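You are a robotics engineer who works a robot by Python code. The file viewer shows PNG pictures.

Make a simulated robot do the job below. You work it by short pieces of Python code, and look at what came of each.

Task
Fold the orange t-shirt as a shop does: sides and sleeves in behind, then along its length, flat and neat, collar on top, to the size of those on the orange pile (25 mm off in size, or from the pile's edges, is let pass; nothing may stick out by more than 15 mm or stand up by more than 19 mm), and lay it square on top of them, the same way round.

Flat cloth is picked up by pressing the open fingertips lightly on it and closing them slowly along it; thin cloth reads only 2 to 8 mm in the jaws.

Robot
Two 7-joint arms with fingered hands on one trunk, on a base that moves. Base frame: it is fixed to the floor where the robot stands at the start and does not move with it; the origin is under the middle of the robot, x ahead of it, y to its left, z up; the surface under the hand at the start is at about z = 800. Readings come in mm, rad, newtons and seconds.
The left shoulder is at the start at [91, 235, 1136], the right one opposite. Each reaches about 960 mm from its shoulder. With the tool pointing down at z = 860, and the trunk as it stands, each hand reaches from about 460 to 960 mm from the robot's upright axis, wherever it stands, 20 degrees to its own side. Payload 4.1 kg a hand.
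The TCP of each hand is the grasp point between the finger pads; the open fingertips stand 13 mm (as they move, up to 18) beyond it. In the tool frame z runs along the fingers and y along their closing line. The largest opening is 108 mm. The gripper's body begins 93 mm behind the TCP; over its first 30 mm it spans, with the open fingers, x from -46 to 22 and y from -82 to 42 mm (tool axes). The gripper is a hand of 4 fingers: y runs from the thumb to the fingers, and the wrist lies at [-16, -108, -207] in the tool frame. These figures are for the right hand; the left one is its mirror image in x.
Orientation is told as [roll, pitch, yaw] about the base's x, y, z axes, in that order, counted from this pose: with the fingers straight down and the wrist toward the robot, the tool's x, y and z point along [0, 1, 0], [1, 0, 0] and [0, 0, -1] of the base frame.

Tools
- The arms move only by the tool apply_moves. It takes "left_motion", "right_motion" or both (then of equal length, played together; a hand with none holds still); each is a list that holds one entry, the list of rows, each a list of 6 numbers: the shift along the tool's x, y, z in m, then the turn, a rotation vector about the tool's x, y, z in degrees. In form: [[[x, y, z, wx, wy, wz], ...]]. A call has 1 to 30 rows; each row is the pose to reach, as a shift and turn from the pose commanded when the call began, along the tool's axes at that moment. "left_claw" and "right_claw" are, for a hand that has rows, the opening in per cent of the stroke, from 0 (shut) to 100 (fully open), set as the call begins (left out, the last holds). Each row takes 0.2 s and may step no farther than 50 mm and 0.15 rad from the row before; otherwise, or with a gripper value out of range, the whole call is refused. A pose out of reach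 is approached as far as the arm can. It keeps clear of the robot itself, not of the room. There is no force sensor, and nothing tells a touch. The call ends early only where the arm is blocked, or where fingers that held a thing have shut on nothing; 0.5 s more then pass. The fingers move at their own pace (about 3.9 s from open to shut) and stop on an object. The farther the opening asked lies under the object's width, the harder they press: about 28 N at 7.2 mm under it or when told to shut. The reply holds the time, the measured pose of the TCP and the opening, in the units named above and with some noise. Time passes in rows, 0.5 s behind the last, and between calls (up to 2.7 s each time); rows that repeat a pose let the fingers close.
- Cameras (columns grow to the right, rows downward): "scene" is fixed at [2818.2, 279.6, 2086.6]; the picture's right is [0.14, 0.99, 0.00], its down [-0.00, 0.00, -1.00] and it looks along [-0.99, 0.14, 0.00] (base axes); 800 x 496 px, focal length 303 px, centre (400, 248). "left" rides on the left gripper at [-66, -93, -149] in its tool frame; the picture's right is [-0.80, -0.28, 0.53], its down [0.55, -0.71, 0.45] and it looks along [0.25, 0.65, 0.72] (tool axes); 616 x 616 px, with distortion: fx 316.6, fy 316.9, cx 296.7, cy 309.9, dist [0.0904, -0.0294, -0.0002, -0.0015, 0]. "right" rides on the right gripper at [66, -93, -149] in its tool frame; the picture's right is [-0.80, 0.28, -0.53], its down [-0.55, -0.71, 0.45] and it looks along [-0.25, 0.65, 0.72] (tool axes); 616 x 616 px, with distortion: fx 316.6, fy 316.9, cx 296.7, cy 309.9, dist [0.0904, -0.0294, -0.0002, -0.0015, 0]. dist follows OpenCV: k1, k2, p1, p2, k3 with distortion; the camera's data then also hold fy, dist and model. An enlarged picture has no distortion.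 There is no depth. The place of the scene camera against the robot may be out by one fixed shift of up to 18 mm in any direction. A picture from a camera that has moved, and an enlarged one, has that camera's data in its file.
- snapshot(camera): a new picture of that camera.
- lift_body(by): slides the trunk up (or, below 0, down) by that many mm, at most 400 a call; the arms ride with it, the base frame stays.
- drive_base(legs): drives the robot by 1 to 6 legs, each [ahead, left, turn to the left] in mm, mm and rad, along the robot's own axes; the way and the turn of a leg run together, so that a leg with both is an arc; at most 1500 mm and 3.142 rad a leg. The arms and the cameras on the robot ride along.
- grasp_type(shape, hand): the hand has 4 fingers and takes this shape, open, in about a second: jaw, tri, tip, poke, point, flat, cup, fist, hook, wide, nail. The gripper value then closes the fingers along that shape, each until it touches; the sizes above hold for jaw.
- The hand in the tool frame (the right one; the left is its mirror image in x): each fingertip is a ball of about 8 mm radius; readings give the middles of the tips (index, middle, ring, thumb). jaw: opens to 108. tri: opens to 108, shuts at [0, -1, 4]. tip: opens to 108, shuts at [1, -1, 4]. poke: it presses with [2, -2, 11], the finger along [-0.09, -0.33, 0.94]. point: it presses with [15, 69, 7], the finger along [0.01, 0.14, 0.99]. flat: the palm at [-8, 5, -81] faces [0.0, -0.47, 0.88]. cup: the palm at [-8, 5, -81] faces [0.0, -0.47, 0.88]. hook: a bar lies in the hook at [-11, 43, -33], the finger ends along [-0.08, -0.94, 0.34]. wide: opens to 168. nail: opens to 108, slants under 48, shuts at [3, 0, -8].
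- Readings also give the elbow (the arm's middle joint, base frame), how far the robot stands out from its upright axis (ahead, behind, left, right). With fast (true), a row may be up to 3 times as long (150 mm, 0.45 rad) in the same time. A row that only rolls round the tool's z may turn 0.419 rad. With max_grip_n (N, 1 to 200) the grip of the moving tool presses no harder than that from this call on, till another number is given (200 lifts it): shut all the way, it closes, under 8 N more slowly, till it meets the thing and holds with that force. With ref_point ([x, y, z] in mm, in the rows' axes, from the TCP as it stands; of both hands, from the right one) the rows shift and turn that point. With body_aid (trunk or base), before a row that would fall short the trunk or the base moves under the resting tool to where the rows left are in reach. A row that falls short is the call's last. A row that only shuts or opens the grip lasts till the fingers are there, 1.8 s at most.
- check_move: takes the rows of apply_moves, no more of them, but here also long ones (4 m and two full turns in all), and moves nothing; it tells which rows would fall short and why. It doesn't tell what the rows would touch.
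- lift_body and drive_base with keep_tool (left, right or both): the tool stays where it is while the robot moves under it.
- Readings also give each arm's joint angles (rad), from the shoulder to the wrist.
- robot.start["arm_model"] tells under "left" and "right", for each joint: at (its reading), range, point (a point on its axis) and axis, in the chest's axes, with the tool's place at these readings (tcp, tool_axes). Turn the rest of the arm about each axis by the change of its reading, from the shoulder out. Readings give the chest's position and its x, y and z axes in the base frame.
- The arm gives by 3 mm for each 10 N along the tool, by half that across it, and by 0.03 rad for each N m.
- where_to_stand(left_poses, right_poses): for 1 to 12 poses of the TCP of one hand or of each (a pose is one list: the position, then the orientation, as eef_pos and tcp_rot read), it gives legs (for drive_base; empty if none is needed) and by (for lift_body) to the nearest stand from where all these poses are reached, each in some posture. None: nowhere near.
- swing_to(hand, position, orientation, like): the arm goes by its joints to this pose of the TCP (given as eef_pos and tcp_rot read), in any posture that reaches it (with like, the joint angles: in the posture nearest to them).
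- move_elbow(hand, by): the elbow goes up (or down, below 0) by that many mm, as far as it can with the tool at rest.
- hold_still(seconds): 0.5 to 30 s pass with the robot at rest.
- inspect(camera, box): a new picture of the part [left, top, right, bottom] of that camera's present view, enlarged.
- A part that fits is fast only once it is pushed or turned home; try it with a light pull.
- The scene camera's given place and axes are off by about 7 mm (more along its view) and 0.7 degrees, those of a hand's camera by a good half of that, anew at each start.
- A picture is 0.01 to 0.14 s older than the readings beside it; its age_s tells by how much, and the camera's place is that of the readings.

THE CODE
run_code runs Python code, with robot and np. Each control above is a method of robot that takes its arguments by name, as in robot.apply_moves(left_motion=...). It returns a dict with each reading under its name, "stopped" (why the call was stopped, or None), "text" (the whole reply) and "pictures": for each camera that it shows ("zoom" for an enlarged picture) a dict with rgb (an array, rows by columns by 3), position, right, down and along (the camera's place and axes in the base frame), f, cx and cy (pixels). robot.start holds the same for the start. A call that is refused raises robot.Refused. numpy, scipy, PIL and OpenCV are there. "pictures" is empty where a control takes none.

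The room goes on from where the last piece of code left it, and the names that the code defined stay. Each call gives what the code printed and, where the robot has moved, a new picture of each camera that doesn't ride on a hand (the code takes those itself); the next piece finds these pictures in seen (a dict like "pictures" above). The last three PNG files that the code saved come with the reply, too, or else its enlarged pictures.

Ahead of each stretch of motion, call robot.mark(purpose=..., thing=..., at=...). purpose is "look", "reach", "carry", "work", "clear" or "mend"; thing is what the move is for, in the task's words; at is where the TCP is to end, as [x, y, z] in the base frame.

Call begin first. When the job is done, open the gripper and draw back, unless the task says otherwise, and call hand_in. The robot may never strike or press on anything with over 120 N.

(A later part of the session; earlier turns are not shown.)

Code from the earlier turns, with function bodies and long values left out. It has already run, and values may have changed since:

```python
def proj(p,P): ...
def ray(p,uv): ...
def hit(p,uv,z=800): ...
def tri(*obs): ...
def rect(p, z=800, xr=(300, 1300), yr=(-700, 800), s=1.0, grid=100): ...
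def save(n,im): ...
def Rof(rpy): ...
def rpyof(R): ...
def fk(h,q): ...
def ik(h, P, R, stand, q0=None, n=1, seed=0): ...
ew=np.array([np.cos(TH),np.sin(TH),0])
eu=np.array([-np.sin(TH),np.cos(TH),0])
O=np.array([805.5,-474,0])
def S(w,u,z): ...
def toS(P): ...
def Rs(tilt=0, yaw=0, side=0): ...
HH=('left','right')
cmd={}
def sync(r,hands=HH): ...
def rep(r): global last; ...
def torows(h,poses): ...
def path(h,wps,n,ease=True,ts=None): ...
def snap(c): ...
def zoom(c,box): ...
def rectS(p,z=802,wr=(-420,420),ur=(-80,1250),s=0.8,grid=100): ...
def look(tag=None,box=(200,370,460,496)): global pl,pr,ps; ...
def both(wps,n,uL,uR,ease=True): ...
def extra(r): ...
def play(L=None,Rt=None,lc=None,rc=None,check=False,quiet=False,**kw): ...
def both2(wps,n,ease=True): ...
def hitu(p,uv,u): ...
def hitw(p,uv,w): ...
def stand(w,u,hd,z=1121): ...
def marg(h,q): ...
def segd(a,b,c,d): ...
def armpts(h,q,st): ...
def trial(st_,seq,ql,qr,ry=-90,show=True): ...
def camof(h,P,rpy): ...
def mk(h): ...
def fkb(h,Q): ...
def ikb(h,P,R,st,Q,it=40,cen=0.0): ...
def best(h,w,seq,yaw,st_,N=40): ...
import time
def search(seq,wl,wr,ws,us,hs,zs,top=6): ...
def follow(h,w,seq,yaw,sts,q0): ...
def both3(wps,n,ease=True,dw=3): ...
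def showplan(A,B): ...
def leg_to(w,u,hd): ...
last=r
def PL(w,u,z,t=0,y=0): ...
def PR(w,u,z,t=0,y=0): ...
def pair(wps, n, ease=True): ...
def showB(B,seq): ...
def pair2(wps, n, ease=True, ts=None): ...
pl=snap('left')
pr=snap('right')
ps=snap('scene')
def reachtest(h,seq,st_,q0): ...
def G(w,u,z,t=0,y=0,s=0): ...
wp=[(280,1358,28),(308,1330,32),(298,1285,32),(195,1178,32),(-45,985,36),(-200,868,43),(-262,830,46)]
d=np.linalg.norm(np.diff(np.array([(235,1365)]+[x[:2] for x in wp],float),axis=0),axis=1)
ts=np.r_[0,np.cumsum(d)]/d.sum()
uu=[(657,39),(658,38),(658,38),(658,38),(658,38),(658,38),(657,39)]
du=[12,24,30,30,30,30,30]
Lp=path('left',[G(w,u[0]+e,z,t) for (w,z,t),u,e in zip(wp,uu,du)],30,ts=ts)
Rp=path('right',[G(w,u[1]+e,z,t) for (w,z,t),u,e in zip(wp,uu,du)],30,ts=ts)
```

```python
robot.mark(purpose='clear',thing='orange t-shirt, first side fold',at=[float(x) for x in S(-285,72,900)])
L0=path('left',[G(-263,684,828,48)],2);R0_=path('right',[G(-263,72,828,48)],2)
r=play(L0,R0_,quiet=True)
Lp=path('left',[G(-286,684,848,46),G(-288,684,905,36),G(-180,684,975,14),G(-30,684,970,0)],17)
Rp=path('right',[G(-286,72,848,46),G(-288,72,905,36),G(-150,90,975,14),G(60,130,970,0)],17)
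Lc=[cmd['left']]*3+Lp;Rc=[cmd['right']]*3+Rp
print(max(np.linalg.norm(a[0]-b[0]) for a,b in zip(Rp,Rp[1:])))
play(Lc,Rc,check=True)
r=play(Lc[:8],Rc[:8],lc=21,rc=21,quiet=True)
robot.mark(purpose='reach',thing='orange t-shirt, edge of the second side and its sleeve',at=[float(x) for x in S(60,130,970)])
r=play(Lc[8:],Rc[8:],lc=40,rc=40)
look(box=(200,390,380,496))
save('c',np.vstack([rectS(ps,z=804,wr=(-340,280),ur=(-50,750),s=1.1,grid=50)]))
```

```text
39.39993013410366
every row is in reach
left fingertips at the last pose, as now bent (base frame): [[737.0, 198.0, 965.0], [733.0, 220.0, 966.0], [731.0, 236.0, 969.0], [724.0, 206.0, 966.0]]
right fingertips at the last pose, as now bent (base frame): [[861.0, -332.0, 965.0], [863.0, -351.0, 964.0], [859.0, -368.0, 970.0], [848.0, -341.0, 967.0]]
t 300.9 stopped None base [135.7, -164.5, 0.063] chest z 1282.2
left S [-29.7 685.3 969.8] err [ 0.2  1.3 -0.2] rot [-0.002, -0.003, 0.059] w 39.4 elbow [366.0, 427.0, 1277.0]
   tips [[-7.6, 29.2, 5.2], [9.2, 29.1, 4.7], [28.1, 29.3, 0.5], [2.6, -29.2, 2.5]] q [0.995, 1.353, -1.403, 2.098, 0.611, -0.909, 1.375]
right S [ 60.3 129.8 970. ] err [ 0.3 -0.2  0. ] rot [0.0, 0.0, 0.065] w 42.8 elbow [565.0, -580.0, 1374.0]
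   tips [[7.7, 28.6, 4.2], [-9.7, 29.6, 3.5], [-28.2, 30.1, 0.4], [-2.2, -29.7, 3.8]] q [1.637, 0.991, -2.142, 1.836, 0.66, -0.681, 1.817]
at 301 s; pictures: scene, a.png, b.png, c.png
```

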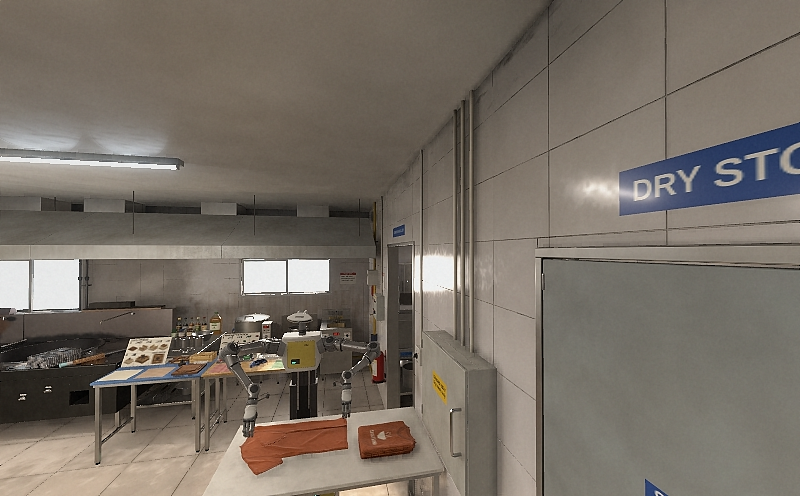

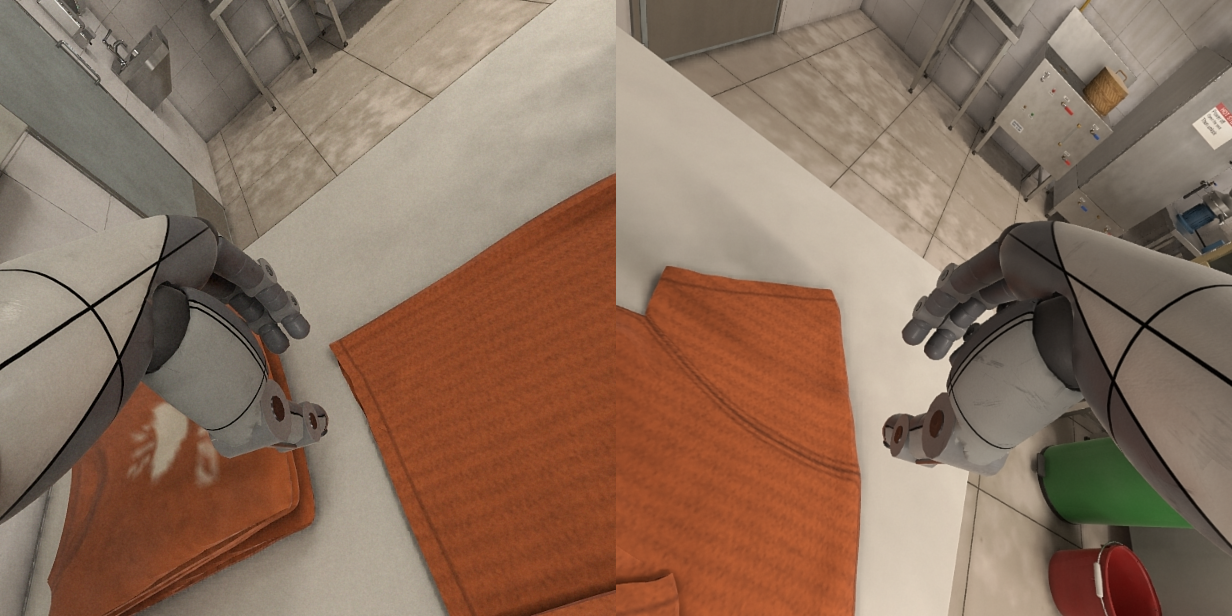

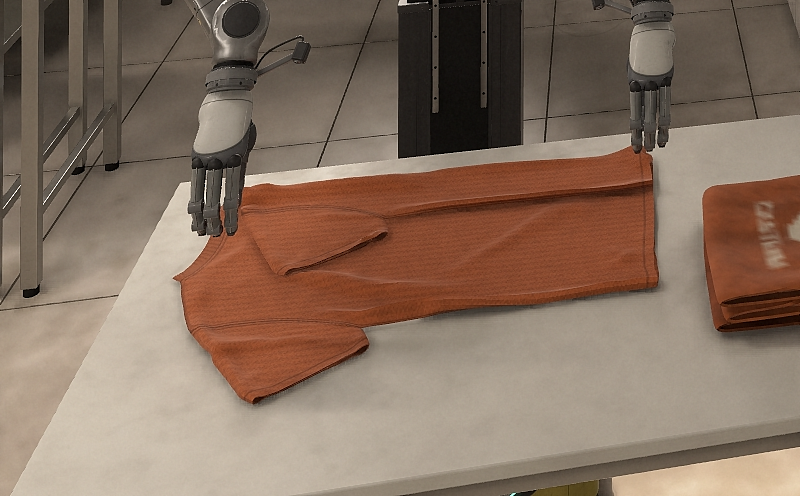

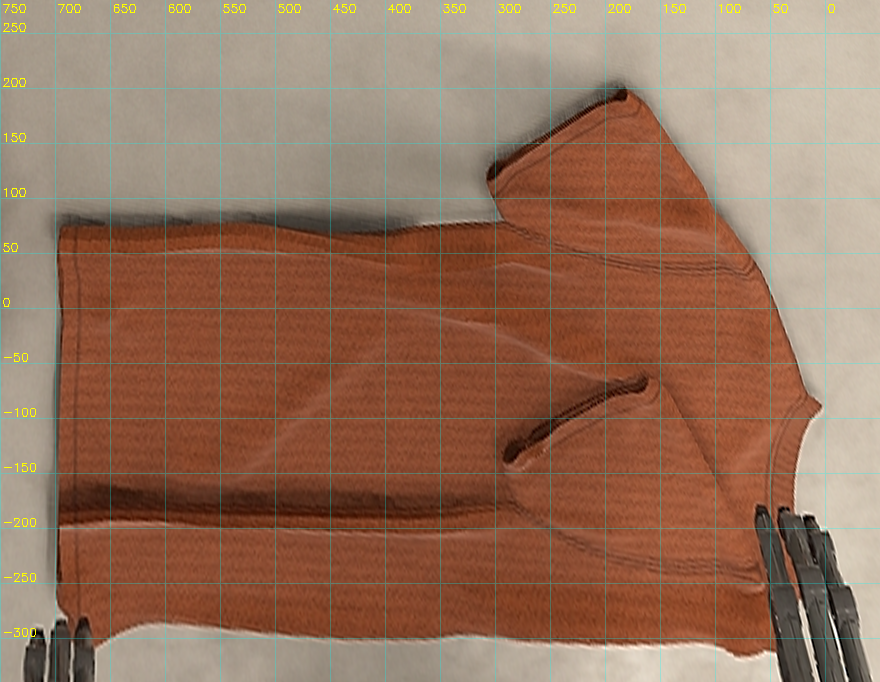

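```python
save('a',rectS(pl,z=803,wr=(-250,150),ur=(400,760),s=2,grid=50))
save('b',rectS(pr,z=803,wr=(-150,260),ur=(-20,400),s=2,grid=50))
zs=zoom('scene',[315,410,363,456]);save('c',zs['rgb'])
for nm,uv in [('hem corner',(331,346)),('hem mid',(400,520)),('side',(480,258)),('side2',(600,183)),('flapA edge',(560,602))]: print('L',nm,toS(hit(pl,uv,803)))
for nm,uv in [('armhole top',(244,473)),('sleeve tip',(217,290)),('sleeve low',(51,267)),('underarm',(31,314)),('sleeveA tip',(58,573))]: print('R',nm,toS(hit(pr,uv,803)))
print(tri((pl,(331,346)),(ps,(658,288))), tri((pr,(217,290)),(ps,(253,403))), tri((pr,(51,267)),(ps,(368,345))))
```

```text
L hem corner [ 82.7 704.  803. ]
L hem mid [-93.6 712.2 803. ]
L side [ 77.5 521.6 803. ]
L side2 [ 78.7 408.6 803. ]
L flapA edge [-160.9  639.4  803. ]
R armhole top [ 42.2  73.6 803. ]
R sleeve tip [204.3 189.3 803. ]
R sleeve low [124.2 318.9 803. ]
R underarm [ 79.3 299.8 803. ]
R sleeveA tip [-56.1 169.8 803. ]
(array([841.9, 229.6, 805.9]), [3.2, 3.2]) (array([ 996.1, -275.4,  806.2]), [3.2, 3.2]) (array([ 907.7, -154.5,  808.7]), [4.2, 4.2])
at 301 s; pictures: a.png, b.png, c.png
```

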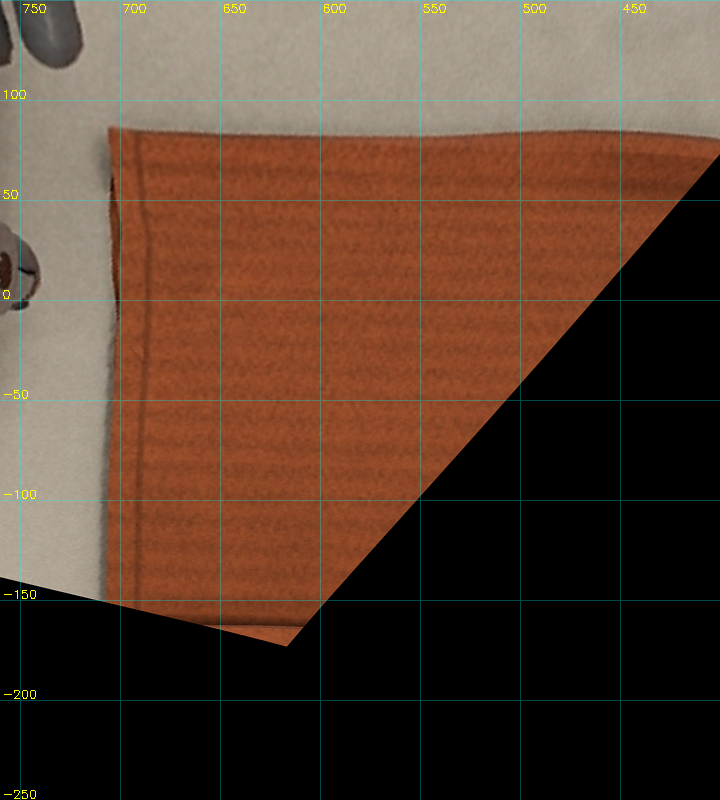

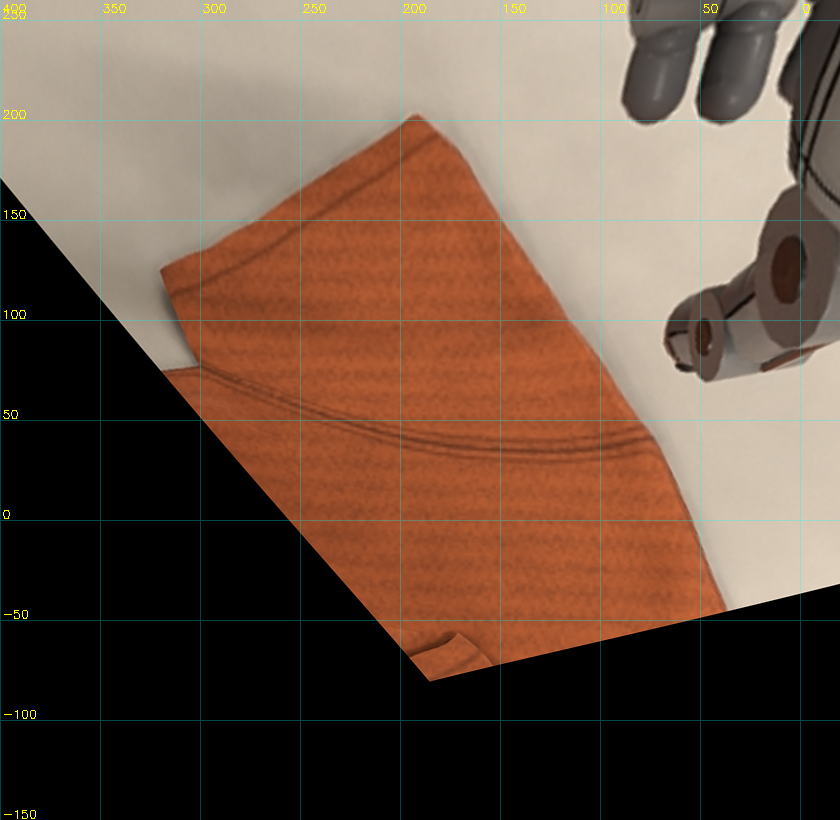

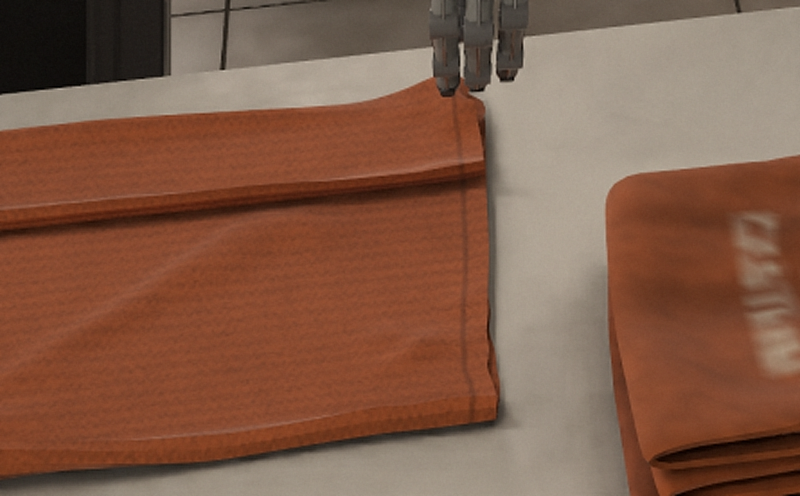

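```python
robot.mark(purpose='reach',thing='orange t-shirt, hem corner and sleeve tip of the second side',at=[float(x) for x in S(187,193,812)])
Lp=path('left',[G(42,678,875),G(61,676,830),G(61,676,811.5)],11)
Rp=path('right',[G(160,180,875),G(187,193,830),G(187,193,811.5)],11)
play(Lp,Rp,check=True)
r=play(Lp,Rp,lc=35,rc=35,quiet=True);print([toS(r[h+'_eef_pos']) for h in HH])
robot.mark(purpose='work',thing='orange t-shirt, fold the second side and sleeve behind',at=[float(x) for x in S(-205,193,836)])
r=play([cmd['left']]*2,[cmd['right']]*2,lc=0,rc=0)
ts=np.array([0,0.2,0.5,0.8,1])
Lp=path('left',[G(44,677,846,4),G(-12,678,866,20),G(-62,678,850,35),G(-79,678,835,42)],24,ts=ts)
Rp=path('right',[G(135,192,895,4),G(-10,191,958,18),G(-150,192,900,31),G(-204,193,837,36)],24,ts=ts)
play(Lp,Rp,check=True)
r=play(Lp[:8],Rp[:8],quiet=True)
look(box=(200,390,380,496))
```

```text
every row is in reach
left fingertips at the last pose, as now bent (base frame): [[853.0, 199.0, 806.0], [852.0, 216.0, 806.0], [852.0, 235.0, 811.0], [795.0, 206.0, 808.0]]
right fingertips at the last pose, as now bent (base frame): [[1008.0, -260.0, 807.0], [1010.0, -278.0, 807.0], [1012.0, -296.0, 811.0], [950.0, -274.0, 808.0]]
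[array([ 61.7, 678.2, 814.2]), array([187.1, 192.1, 813.5])]
t 306.3 stopped None base [135.7, -164.5, 0.063] chest z 1282.8
left S [ 61.9 676.9 814.2] err [0.9 1.  2.7] rot [-0.002, -0.005, 0.058] w 0.0 elbow [436.0, 357.0, 1164.0]
   tips [[-10.2, 2.3, 3.3], [8.7, 3.0, 5.0], [28.6, -0.8, 0.9], [-0.2, -12.1, 2.8]] q [0.887, 0.97, -1.436, 1.508, 0.506, -0.677, 1.309]
right S [187.4 192.4 814.1] err [ 0.4 -0.6  2.6] rot [0.0, 0.0, 0.063] w 0.0 elbow [611.0, -421.0, 1209.0]
   tips [[9.8, 1.8, 4.1], [-7.1, 3.5, 4.1], [-27.4, 1.5, 1.0], [1.2, -8.7, 2.9]] q [1.344, 0.438, -2.121, 0.925, 1.014, -0.414, 1.497]
every row is in reach
left fingertips at the last pose, as now bent (base frame): [[689.0, 189.0, 833.0], [689.0, 208.0, 833.0], [683.0, 227.0, 834.0], [677.0, 198.0, 824.0]]
right fingertips at the last pose, as now bent (base frame): [[593.0, -285.0, 835.0], [595.0, -302.0, 835.0], [593.0, -322.0, 837.0], [584.0, -294.0, 829.0]]
at 310 s; pictures: scene, a.png, b.png
```

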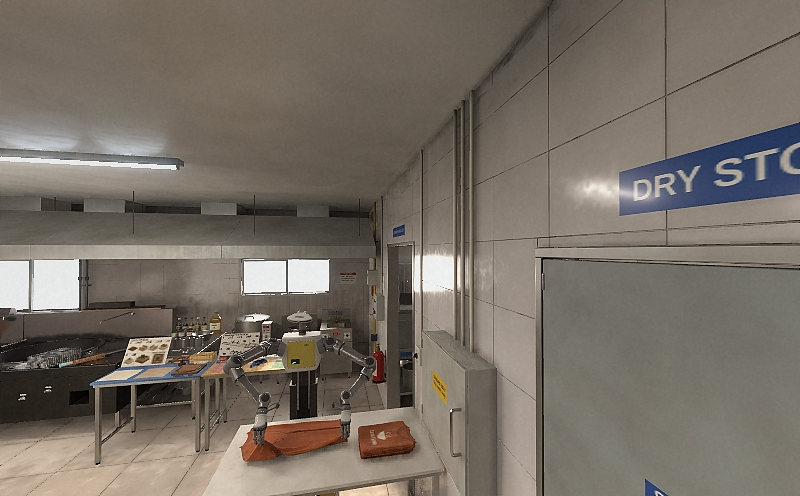

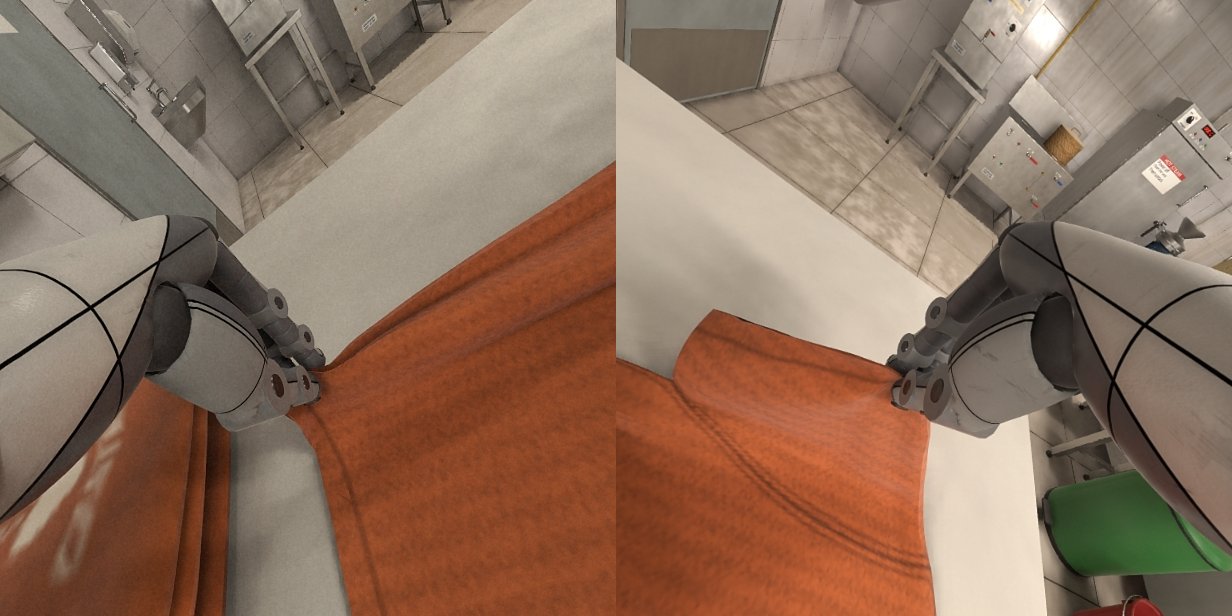

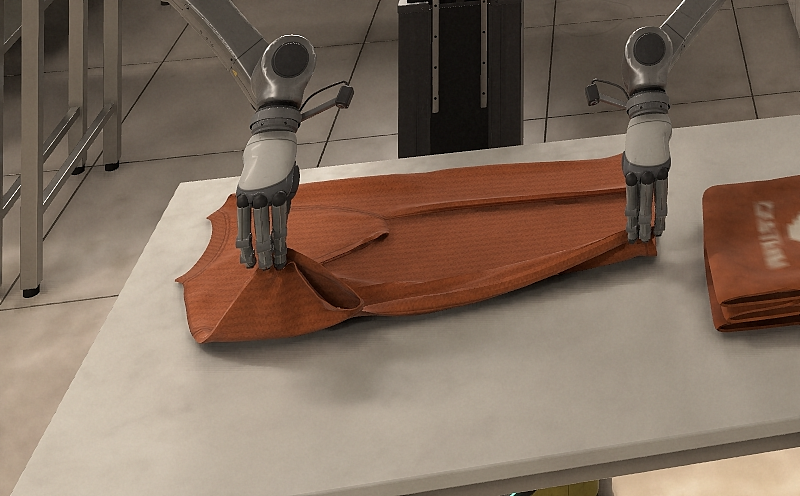

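```python
r=play(Lp[8:],Rp[8:])
look(box=(215,400,365,490))
save('c',np.vstack([rectS(ps,z=806,wr=(-340,100),ur=(-50,750),s=1.2,grid=50)]))
```

```text
t 314.1 stopped None base [135.7, -164.5, 0.063] chest z 1282.2
left S [-79.  679.4 834.5] err [-0.1  1.4 -0.5] rot [0.002, -0.731, 0.063] w 0.0 elbow [238.0, 395.0, 1068.0]
   tips [[-10.5, 2.8, 3.7], [10.0, 2.4, 6.0], [28.6, -0.8, 0.9], [-1.1, -11.5, 3.5]] q [0.175, 1.025, -1.023, 1.716, -1.11, -0.82, 2.203]
right S [-204.4  192.1  837.3] err [-0.4 -1.   0.3] rot [-0.002, -0.628, 0.063] w 0.0 elbow [467.0, -616.0, 1079.0]
   tips [[9.8, 1.8, 4.1], [-7.1, 3.5, 4.1], [-27.4, 1.5, 1.0], [1.2, -8.7, 2.9]] q [0.721, 0.817, -2.014, 2.072, -0.775, -1.721, 2.171]
at 314 s; pictures: scene, a.png, b.png, c.png
```

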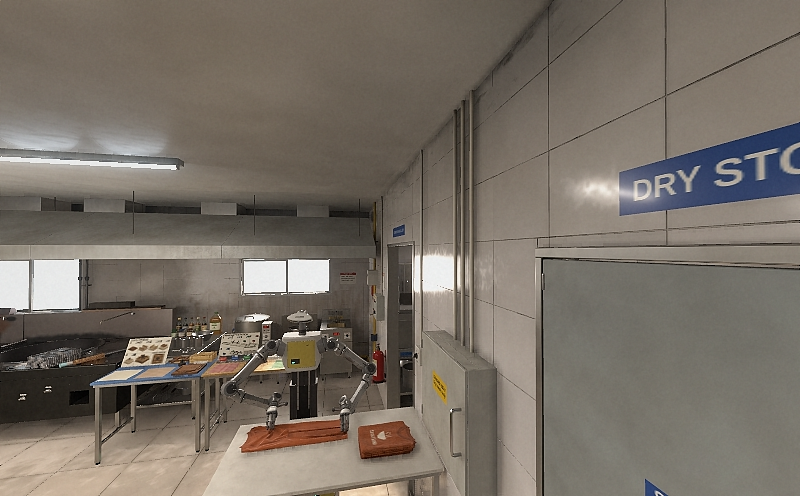

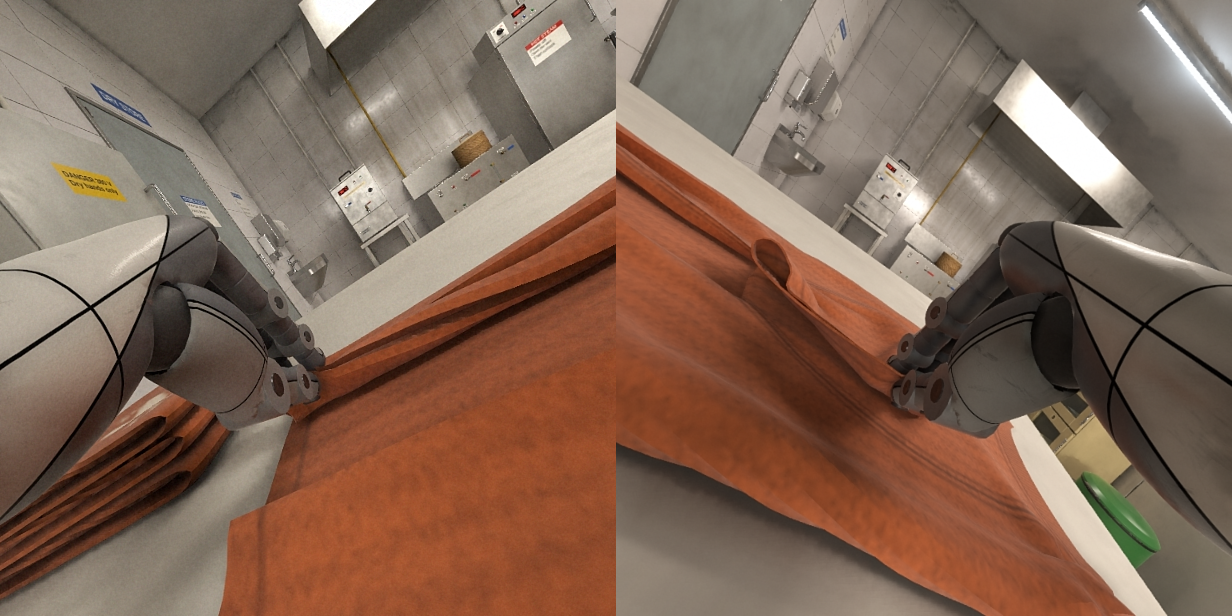

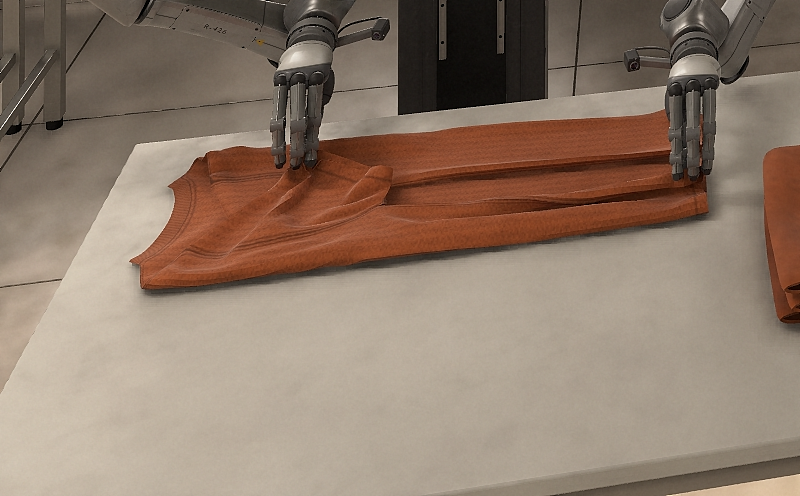

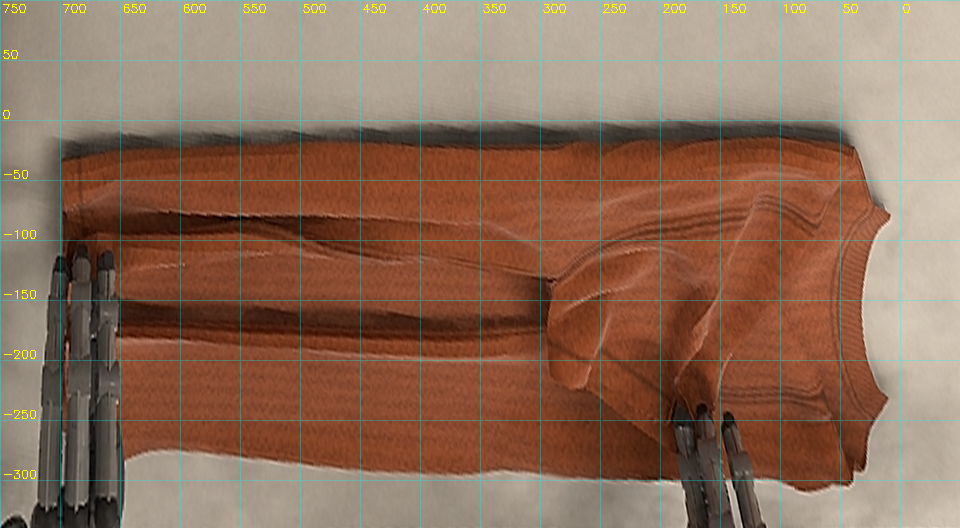

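```python
def mask(p):
    a=p['rgb'].astype(float);return (a[...,0]>1.45*a[...,1])&(a[...,0]>1.8*a[...,2])&(a[...,0]>35)
def tang(p,uv,r,z0=800,sgn=-1):
    # w of the outer extent of a loop (radius r, axis along u) that this ray grazes; returns w,u
    o,d=ray(p,uv);o=np.r_[(o-O)@ew,(o-O)@eu,o[2]];d=np.r_[d@ew,d@eu,d[2]]
    t=(z0+r-o[2])/d[2];P=o+t*d;s=abs(d[2])/np.hypot(d[0],d[2])
    return round(float(P[0]-sgn*r/s+sgn*r),1),round(float(P[1]))
M=mask(pr)
for x in range(0,420,40):
    ys=np.where(M[:,x])[0];y=ys.max()
    if y<612: print('R edgeA',(x,y),tang(pr,(x,y+0.5),8),tang(pr,(x,y+0.5),11))
M=mask(ps)
for x in range(150,700,45):
    ys=np.where(M[:,x])[0]
    print('S',x,'B',tang(ps,(x,ys.max()+.5),9,sgn=1),'A',tang(ps,(x,ys[ys>105].min()-.5),8),tang(ps,(x,ys[ys>105].min()-.5),11))
for nm,uv in [('flapA corner',(231,520)),('hem T',(290,425))]: print(nm,toS(hit(pl,uv,803)),toS(hit(pl,uv,812)))
```

```text
R edgeA (0, np.int64(443)) (-283.4, 279) (-285.0, 278)
R edgeA (40, np.int64(458)) (-283.0, 269) (-284.6, 268)
R edgeA (80, np.int64(471)) (-282.0, 258) (-283.7, 258)
R edgeA (120, np.int64(489)) (-282.4, 245) (-284.1, 246)
R edgeA (160, np.int64(512)) (-284.3, 231) (-285.9, 232)
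R edgeA (200, np.int64(526)) (-283.2, 217) (-284.8, 219)
R edgeA (240, np.int64(548)) (-284.5, 202) (-286.1, 204)
R edgeA (280, np.int64(572)) (-286.3, 185) (-287.9, 188)
R edgeA (320, np.int64(592)) (-286.8, 168) (-288.4, 171)
R edgeA (360, np.int64(610)) (-286.6, 149) (-288.2, 153)
S 150 B (-21.1, 51) A (-94.1, 26) (-86.2, 27)
S 195 B (-15.9, 101) A (-274.6, 31) (-265.9, 32)
S 240 B (-18.5, 150) A (-296.7, 82) (-287.9, 83)
S 285 B (-19.1, 200) A (-284.4, 141) (-275.6, 143)
S 330 B (-21.6, 250) A (-286.8, 199) (-278.0, 200)
S 375 B (-22.3, 301) A (-286.8, 257) (-278.0, 258)
S 420 B (-24.9, 353) A (-279.3, 317) (-270.5, 317)
S 465 B (-21.6, 405) A (-281.8, 376) (-273.0, 376)
S 510 B (-20.2, 458) A (-279.2, 436) (-270.4, 436)
S 555 B (-20.8, 512) A (-274.1, 497) (-265.3, 497)
S 600 B (-23.5, 566) A (-266.4, 558) (-257.7, 558)
S 645 B (-26.2, 621) A (-261.2, 620) (-252.5, 620)
S 690 B (-31.0, 676) A (-95.4, 678) (-87.5, 678)
flapA corner [-122.   734.8  803. ] [-136.1  721.1  812. ]
hem T [-62.5 711.  803. ] [-83.3 700.  812. ]
at 314 s; pictures: none, as the robot has not moved
```

```python
def chain(h,seq,st_,q0,sub=3):
    # follow finely from q0; returns worst err, worst margin, list of q
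    Q=np.array([q0],float);E=[];Mg=[];QQ=[];PT=[]
    for i,x in enumerate(seq):
        xs=[x] if i==0 else [tuple(np.array(seq[i-1])+(np.array(x)-np.array(seq[i-1]))*(k+1)/sub) for k in range(sub)]
        for (w,u,z,t,y) in xs:
            Q,err,m,pts=ikb(h,S(w,u,z),Rs(t,y),stand(*st_),Q,it=60 if i==0 else 22,cen=0.15);E.append(err[0]);Mg.append(m[0])
        QQ.append(Q[0].round(2));PT.append(pts[0])
    return round(float(max(E))),round(float(min(Mg)),2),QQ,PT
base=[(678,900,0),(678,813,0),(370,1050,25),(65,835,50),(65,818,0),(300,1200,0)]
t0=time.time()
for bw in (-640,-700):
  for bu in (150,250,350):
    for hd in (0,20,40):
        st_=(bw,bu,hd,1282)
        a=chain('left',[(-243,u,z,-t,-90) for u,z,t in base],st_,[1.45,0.25,-1.35,1.75,1.85,-1.25,-0.85],2)
        b=chain('right',[(-62,u,z,t,90) for u,z,t in base],st_,[0.6,1.15,-0.8,1.95,1.1,-0.8,0.0],2)
        print(st_,'L',a[:2],'R',b[:2])
print(time.time()-t0)
```

```text
(-640, 150, 0, 1282) L (81, 0.03) R (283, 0.2)
(-640, 150, 20, 1282) L (0, 0.07) R (140, 0.04)
(-640, 150, 40, 1282) L (259, 0.03) R (0, 0.13)
(-640, 250, 0, 1282) L (46, 0.03) R (172, 0.16)
(-640, 250, 20, 1282) L (227, 0.03) R (0, 0.3)
(-640, 250, 40, 1282) L (510, 0.03) R (0, 0.15)
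(-640, 350, 0, 1282) L (185, 0.03) R (2225, 0.03)
(-640, 350, 20, 1282) L (539, 0.03) R (0, 0.32)
(-640, 350, 40, 1282) L (531, 0.03) R (0, 0.09)
(-700, 150, 0, 1282) L (0, 0.11) R (371, 0.11)
(-700, 150, 20, 1282) L (18, 0.03) R (202, 0.24)
(-700, 150, 40, 1282) L (363, 0.03) R (1884, 0.03)
(-700, 250, 0, 1282) L (0, 0.15) R (225, 0.17)
(-700, 250, 20, 1282) L (356, 0.03) R (70, 0.27)
(-700, 250, 40, 1282) L (374, 0.03) R (0, 0.36)
(-700, 350, 0, 1282) L (1975, 0.03) R (80, 0.09)
(-700, 350, 20, 1282) L (1701, 0.03) R (0, 0.25)
(-700, 350, 40, 1282) L (510, 0.03) R (0, 0.19)
2.8060219287872314
at 314 s; pictures: none, as the robot has not moved
```

```python
robot.mark(purpose='clear',thing='orange t-shirt, second side fold',at=[float(x) for x in S(-250,200,960)])
Lp=path('left',[G(-100,678,858,40),G(-135,678,905,30),G(-200,680,965,12)],8)
Rp=path('right',[G(-222,193,862,35),G(-245,196,910,26),G(-255,215,975,10,8)],8)
Lc=[cmd['left']]*3+Lp;Rc=[cmd['right']]*3+Rp
r=play(Lc,Rc,lc=26,rc=26)
look(box=(215,400,365,490))
save('c',np.vstack([rectS(ps,z=806,wr=(-340,100),ur=(-50,750),s=1.2,grid=50)]))
```

```text
t 317.1 stopped None base [135.7, -164.6, 0.063] chest z 1282.3
left S [-156.7  680.1  927.6] err [ 43.2   2.8 -37.4] rot [0.002, -0.41, 0.065] w 27.9 elbow [224.0, 449.0, 1179.0]
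   tips [[-7.6, 21.8, 5.0], [9.5, 20.6, 3.4], [28.0, 22.2, 0.1], [1.1, -23.2, 2.7]] q [0.199, 1.349, -1.061, 2.293, -0.454, -0.976, 1.772]
right S [-249.   198.1  928.2] err [  7.  -16.5 -46.8] rot [-0.005, -0.375, 0.105] w 29.2 elbow [419.0, -657.0, 1077.0]
   tips [[9.2, 21.6, 4.4], [-10.3, 21.9, 4.3], [-28.0, 21.7, 0.9], [-1.5, -23.0, 3.1]] q [0.56, 0.929, -1.695, 2.512, -0.574, -1.702, 1.724]
MSG ['right hand out of reach, approached as far as the arm can: row 8 (row 8: joint 4 at its end (1 is at the shoulder); short by 4.0 mm and 0.017 rad)']
OFF left 57.2 0.201
OFF right 50.1 0.224
at 317 s; pictures: scene, a.png, b.png, c.png
```

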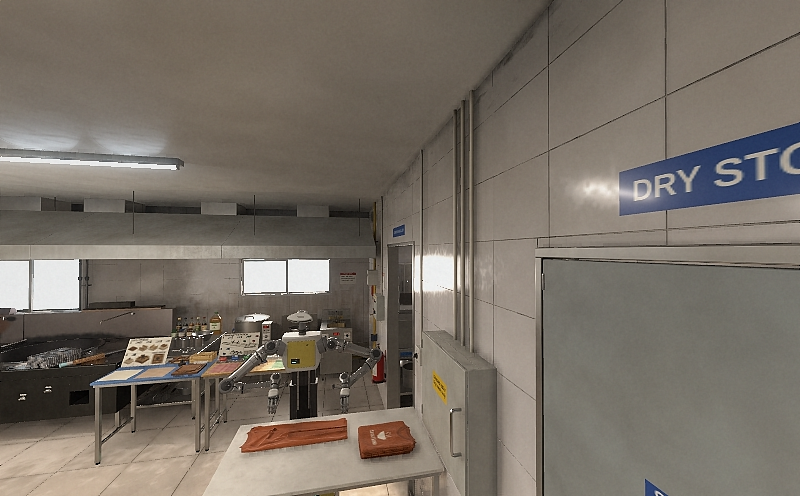

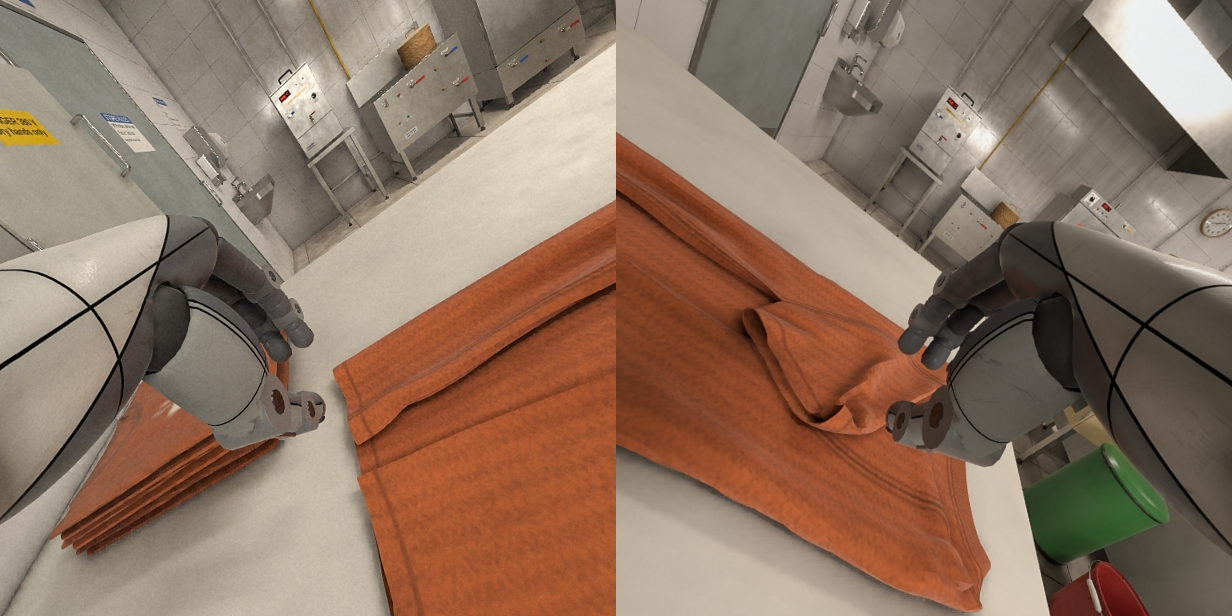

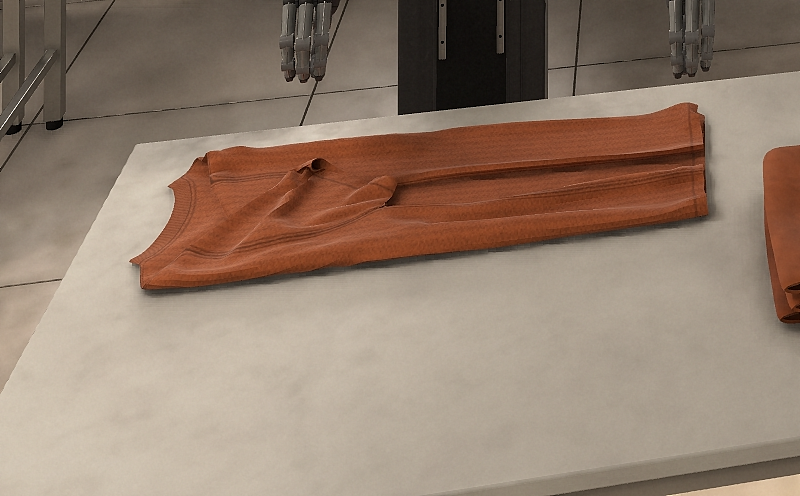

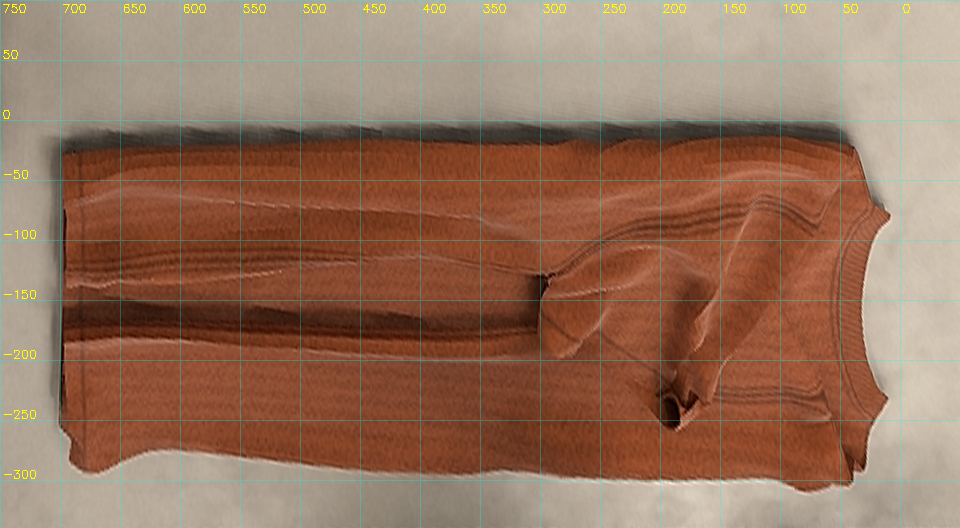

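```python
sync(last)
z1=zoom('right',[100,270,330,500]);save('a',z1['rgb'])
z2=zoom('scene',[245,416,295,456]);save('b',z2['rgb'])
z3=zoom('right',[230,470,400,616]);save('c',z3['rgb'])
```

```text
at 317 s; pictures: a.png, b.png, c.png
```

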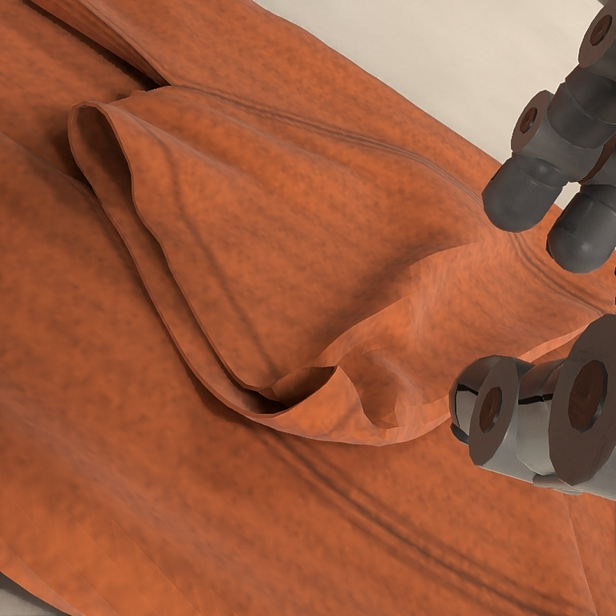

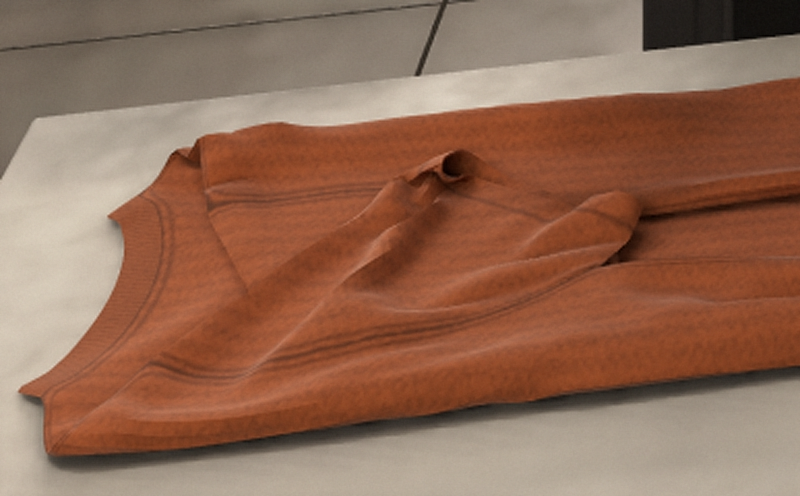

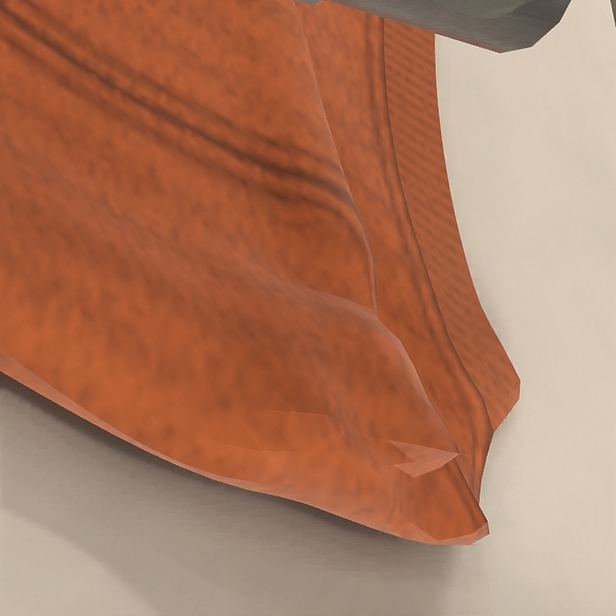

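```python
for nm,a,b in [('curl top',(333,368),(443,153)),('curl bottom',(270,415),(470,165)),('sleeve low top',(85,102),(632,195)),('underarm',(170,86),(615,262)),('side bump',(400,430),(405,180))]:
    X,e=tri((z1,a),(z2,b));print(nm,toS(X),e)
X,e=tri((z3,(458,455)),(z2,(200,138)));print('cornerA',toS(X),e)
X,e=tri((z3,(520,385)),(z2,(108,216)));print('collar tip A',toS(X),e)
# obstacles on the floor
sc=zoom('scene',[60,330,330,496]);save('a',sc['rgb'])
print('bin',toS(hit(pr,(455,560),0)),toS(hit(pr,(500,600),0)))
```

```text
curl top [-205.4  197.4  832.6] [5.1, 5.1]
curl bottom [-219.1  207.5  817.2] [3.2, 3.2]
sleeve low top [-158.4  306.2  825.6] [5.5, 5.5]
underarm [-113.8  298.5  814.7] [0.0, 0.0]
side bump [-204.5  172.3  822. ] [0.4, 0.4]
cornerA [-270.1   51.6  820.2] [3.2, 3.2]
collar tip A [-237.1   11.3  800.4] [2.7, 2.7]
bin [  519.7 -1373.4     0. ] [  461.9 -1649.      0. ]
at 317 s; pictures: a.png
```

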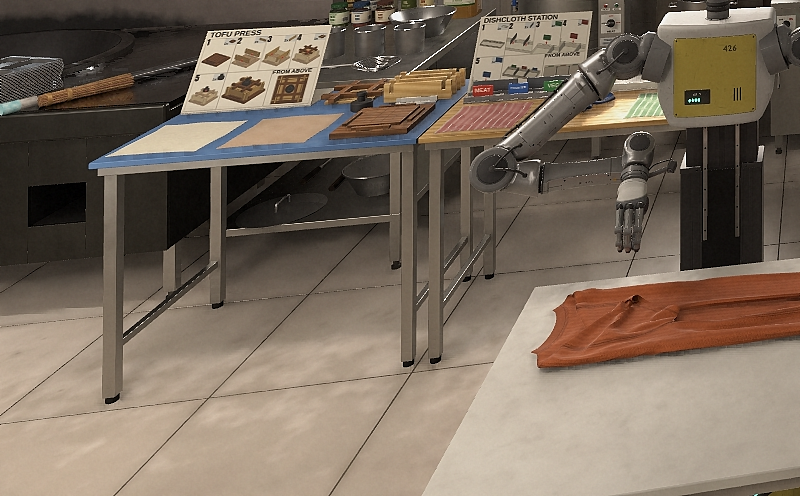

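```python
for uv in [(435,362),(408,365),(110,402),(490,277)]: print('leg',toS(hit(sc,uv,0)))
robot.mark(purpose='work',thing='orange t-shirt, stroke the sleeve tip flat',at=[float(x) for x in S(-243,208,829)])
Rp=path('right',[G(-195,204,880,10,2),G(-176,206,845,4),G(-186,206,831,2),G(-215,207,829,0),G(-243,208,829,0),G(-245,210,860,0),G(-205,215,915,0,5)],22,ts=np.array([0,0.22,0.36,0.46,0.58,0.7,0.82,1]))
play(None,Rp,check=True)
```

```text
leg [-1433.8  -690.8     0. ]
leg [-1435.5  -776.1     0. ]
leg [-1432.3 -1650.1     0. ]
leg [-1965.9  -690.1     0. ]
every row is in reach
right fingertips at the last pose, as now bent (base frame): [[608.0, -260.0, 911.0], [610.0, -279.0, 911.0], [613.0, -297.0, 914.0], [565.0, -277.0, 912.0]]
at 317 s; pictures: scene
```

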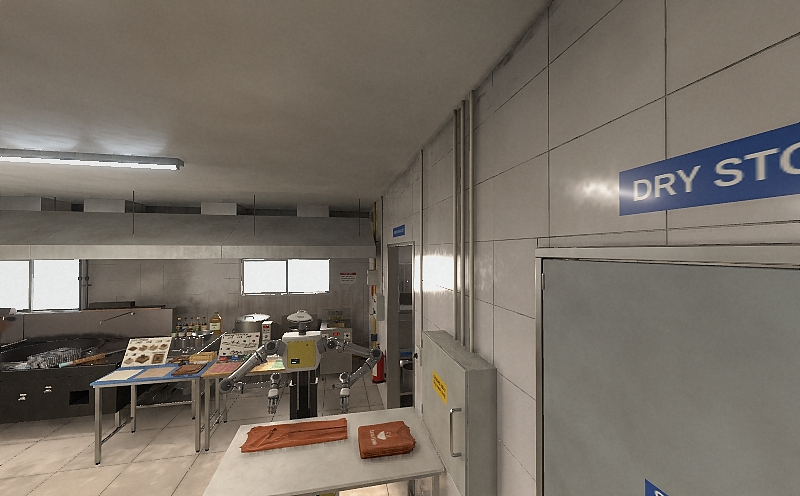

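```python
r=play(None,Rp,rc=6)
look(box=(245,416,295,456))
z1=zoom('right',[0,300,330,616]);save('c',z1['rgb'])
```

```text
t 321.9 stopped None base [135.7, -164.5, 0.063] chest z 1282.4
left S [-156.5  680.1  927.5] err [ 0.2  0.  -0.1] rot [0.002, -0.412, 0.063] w 27.9 elbow [223.0, 449.0, 1179.0]
   tips [[-7.6, 21.8, 5.0], [9.5, 20.6, 3.4], [28.0, 22.2, 0.1], [1.1, -23.2, 2.7]] q [0.197, 1.349, -1.061, 2.293, -0.457, -0.976, 1.773]
right S [-204.8  215.2  915.7] err [0.2 0.2 0.7] rot [-0.002, 0.002, 0.148] w 5.4 elbow [479.0, -643.0, 1129.0]
   tips [[7.7, 11.3, 3.4], [-10.3, 10.8, 4.7], [-27.5, 11.1, -0.3], [1.9, -10.7, 2.8]] q [0.773, 0.948, -1.487, 2.487, 0.159, -1.559, 1.665]
at 322 s; pictures: scene, a.png, b.png, c.png
```

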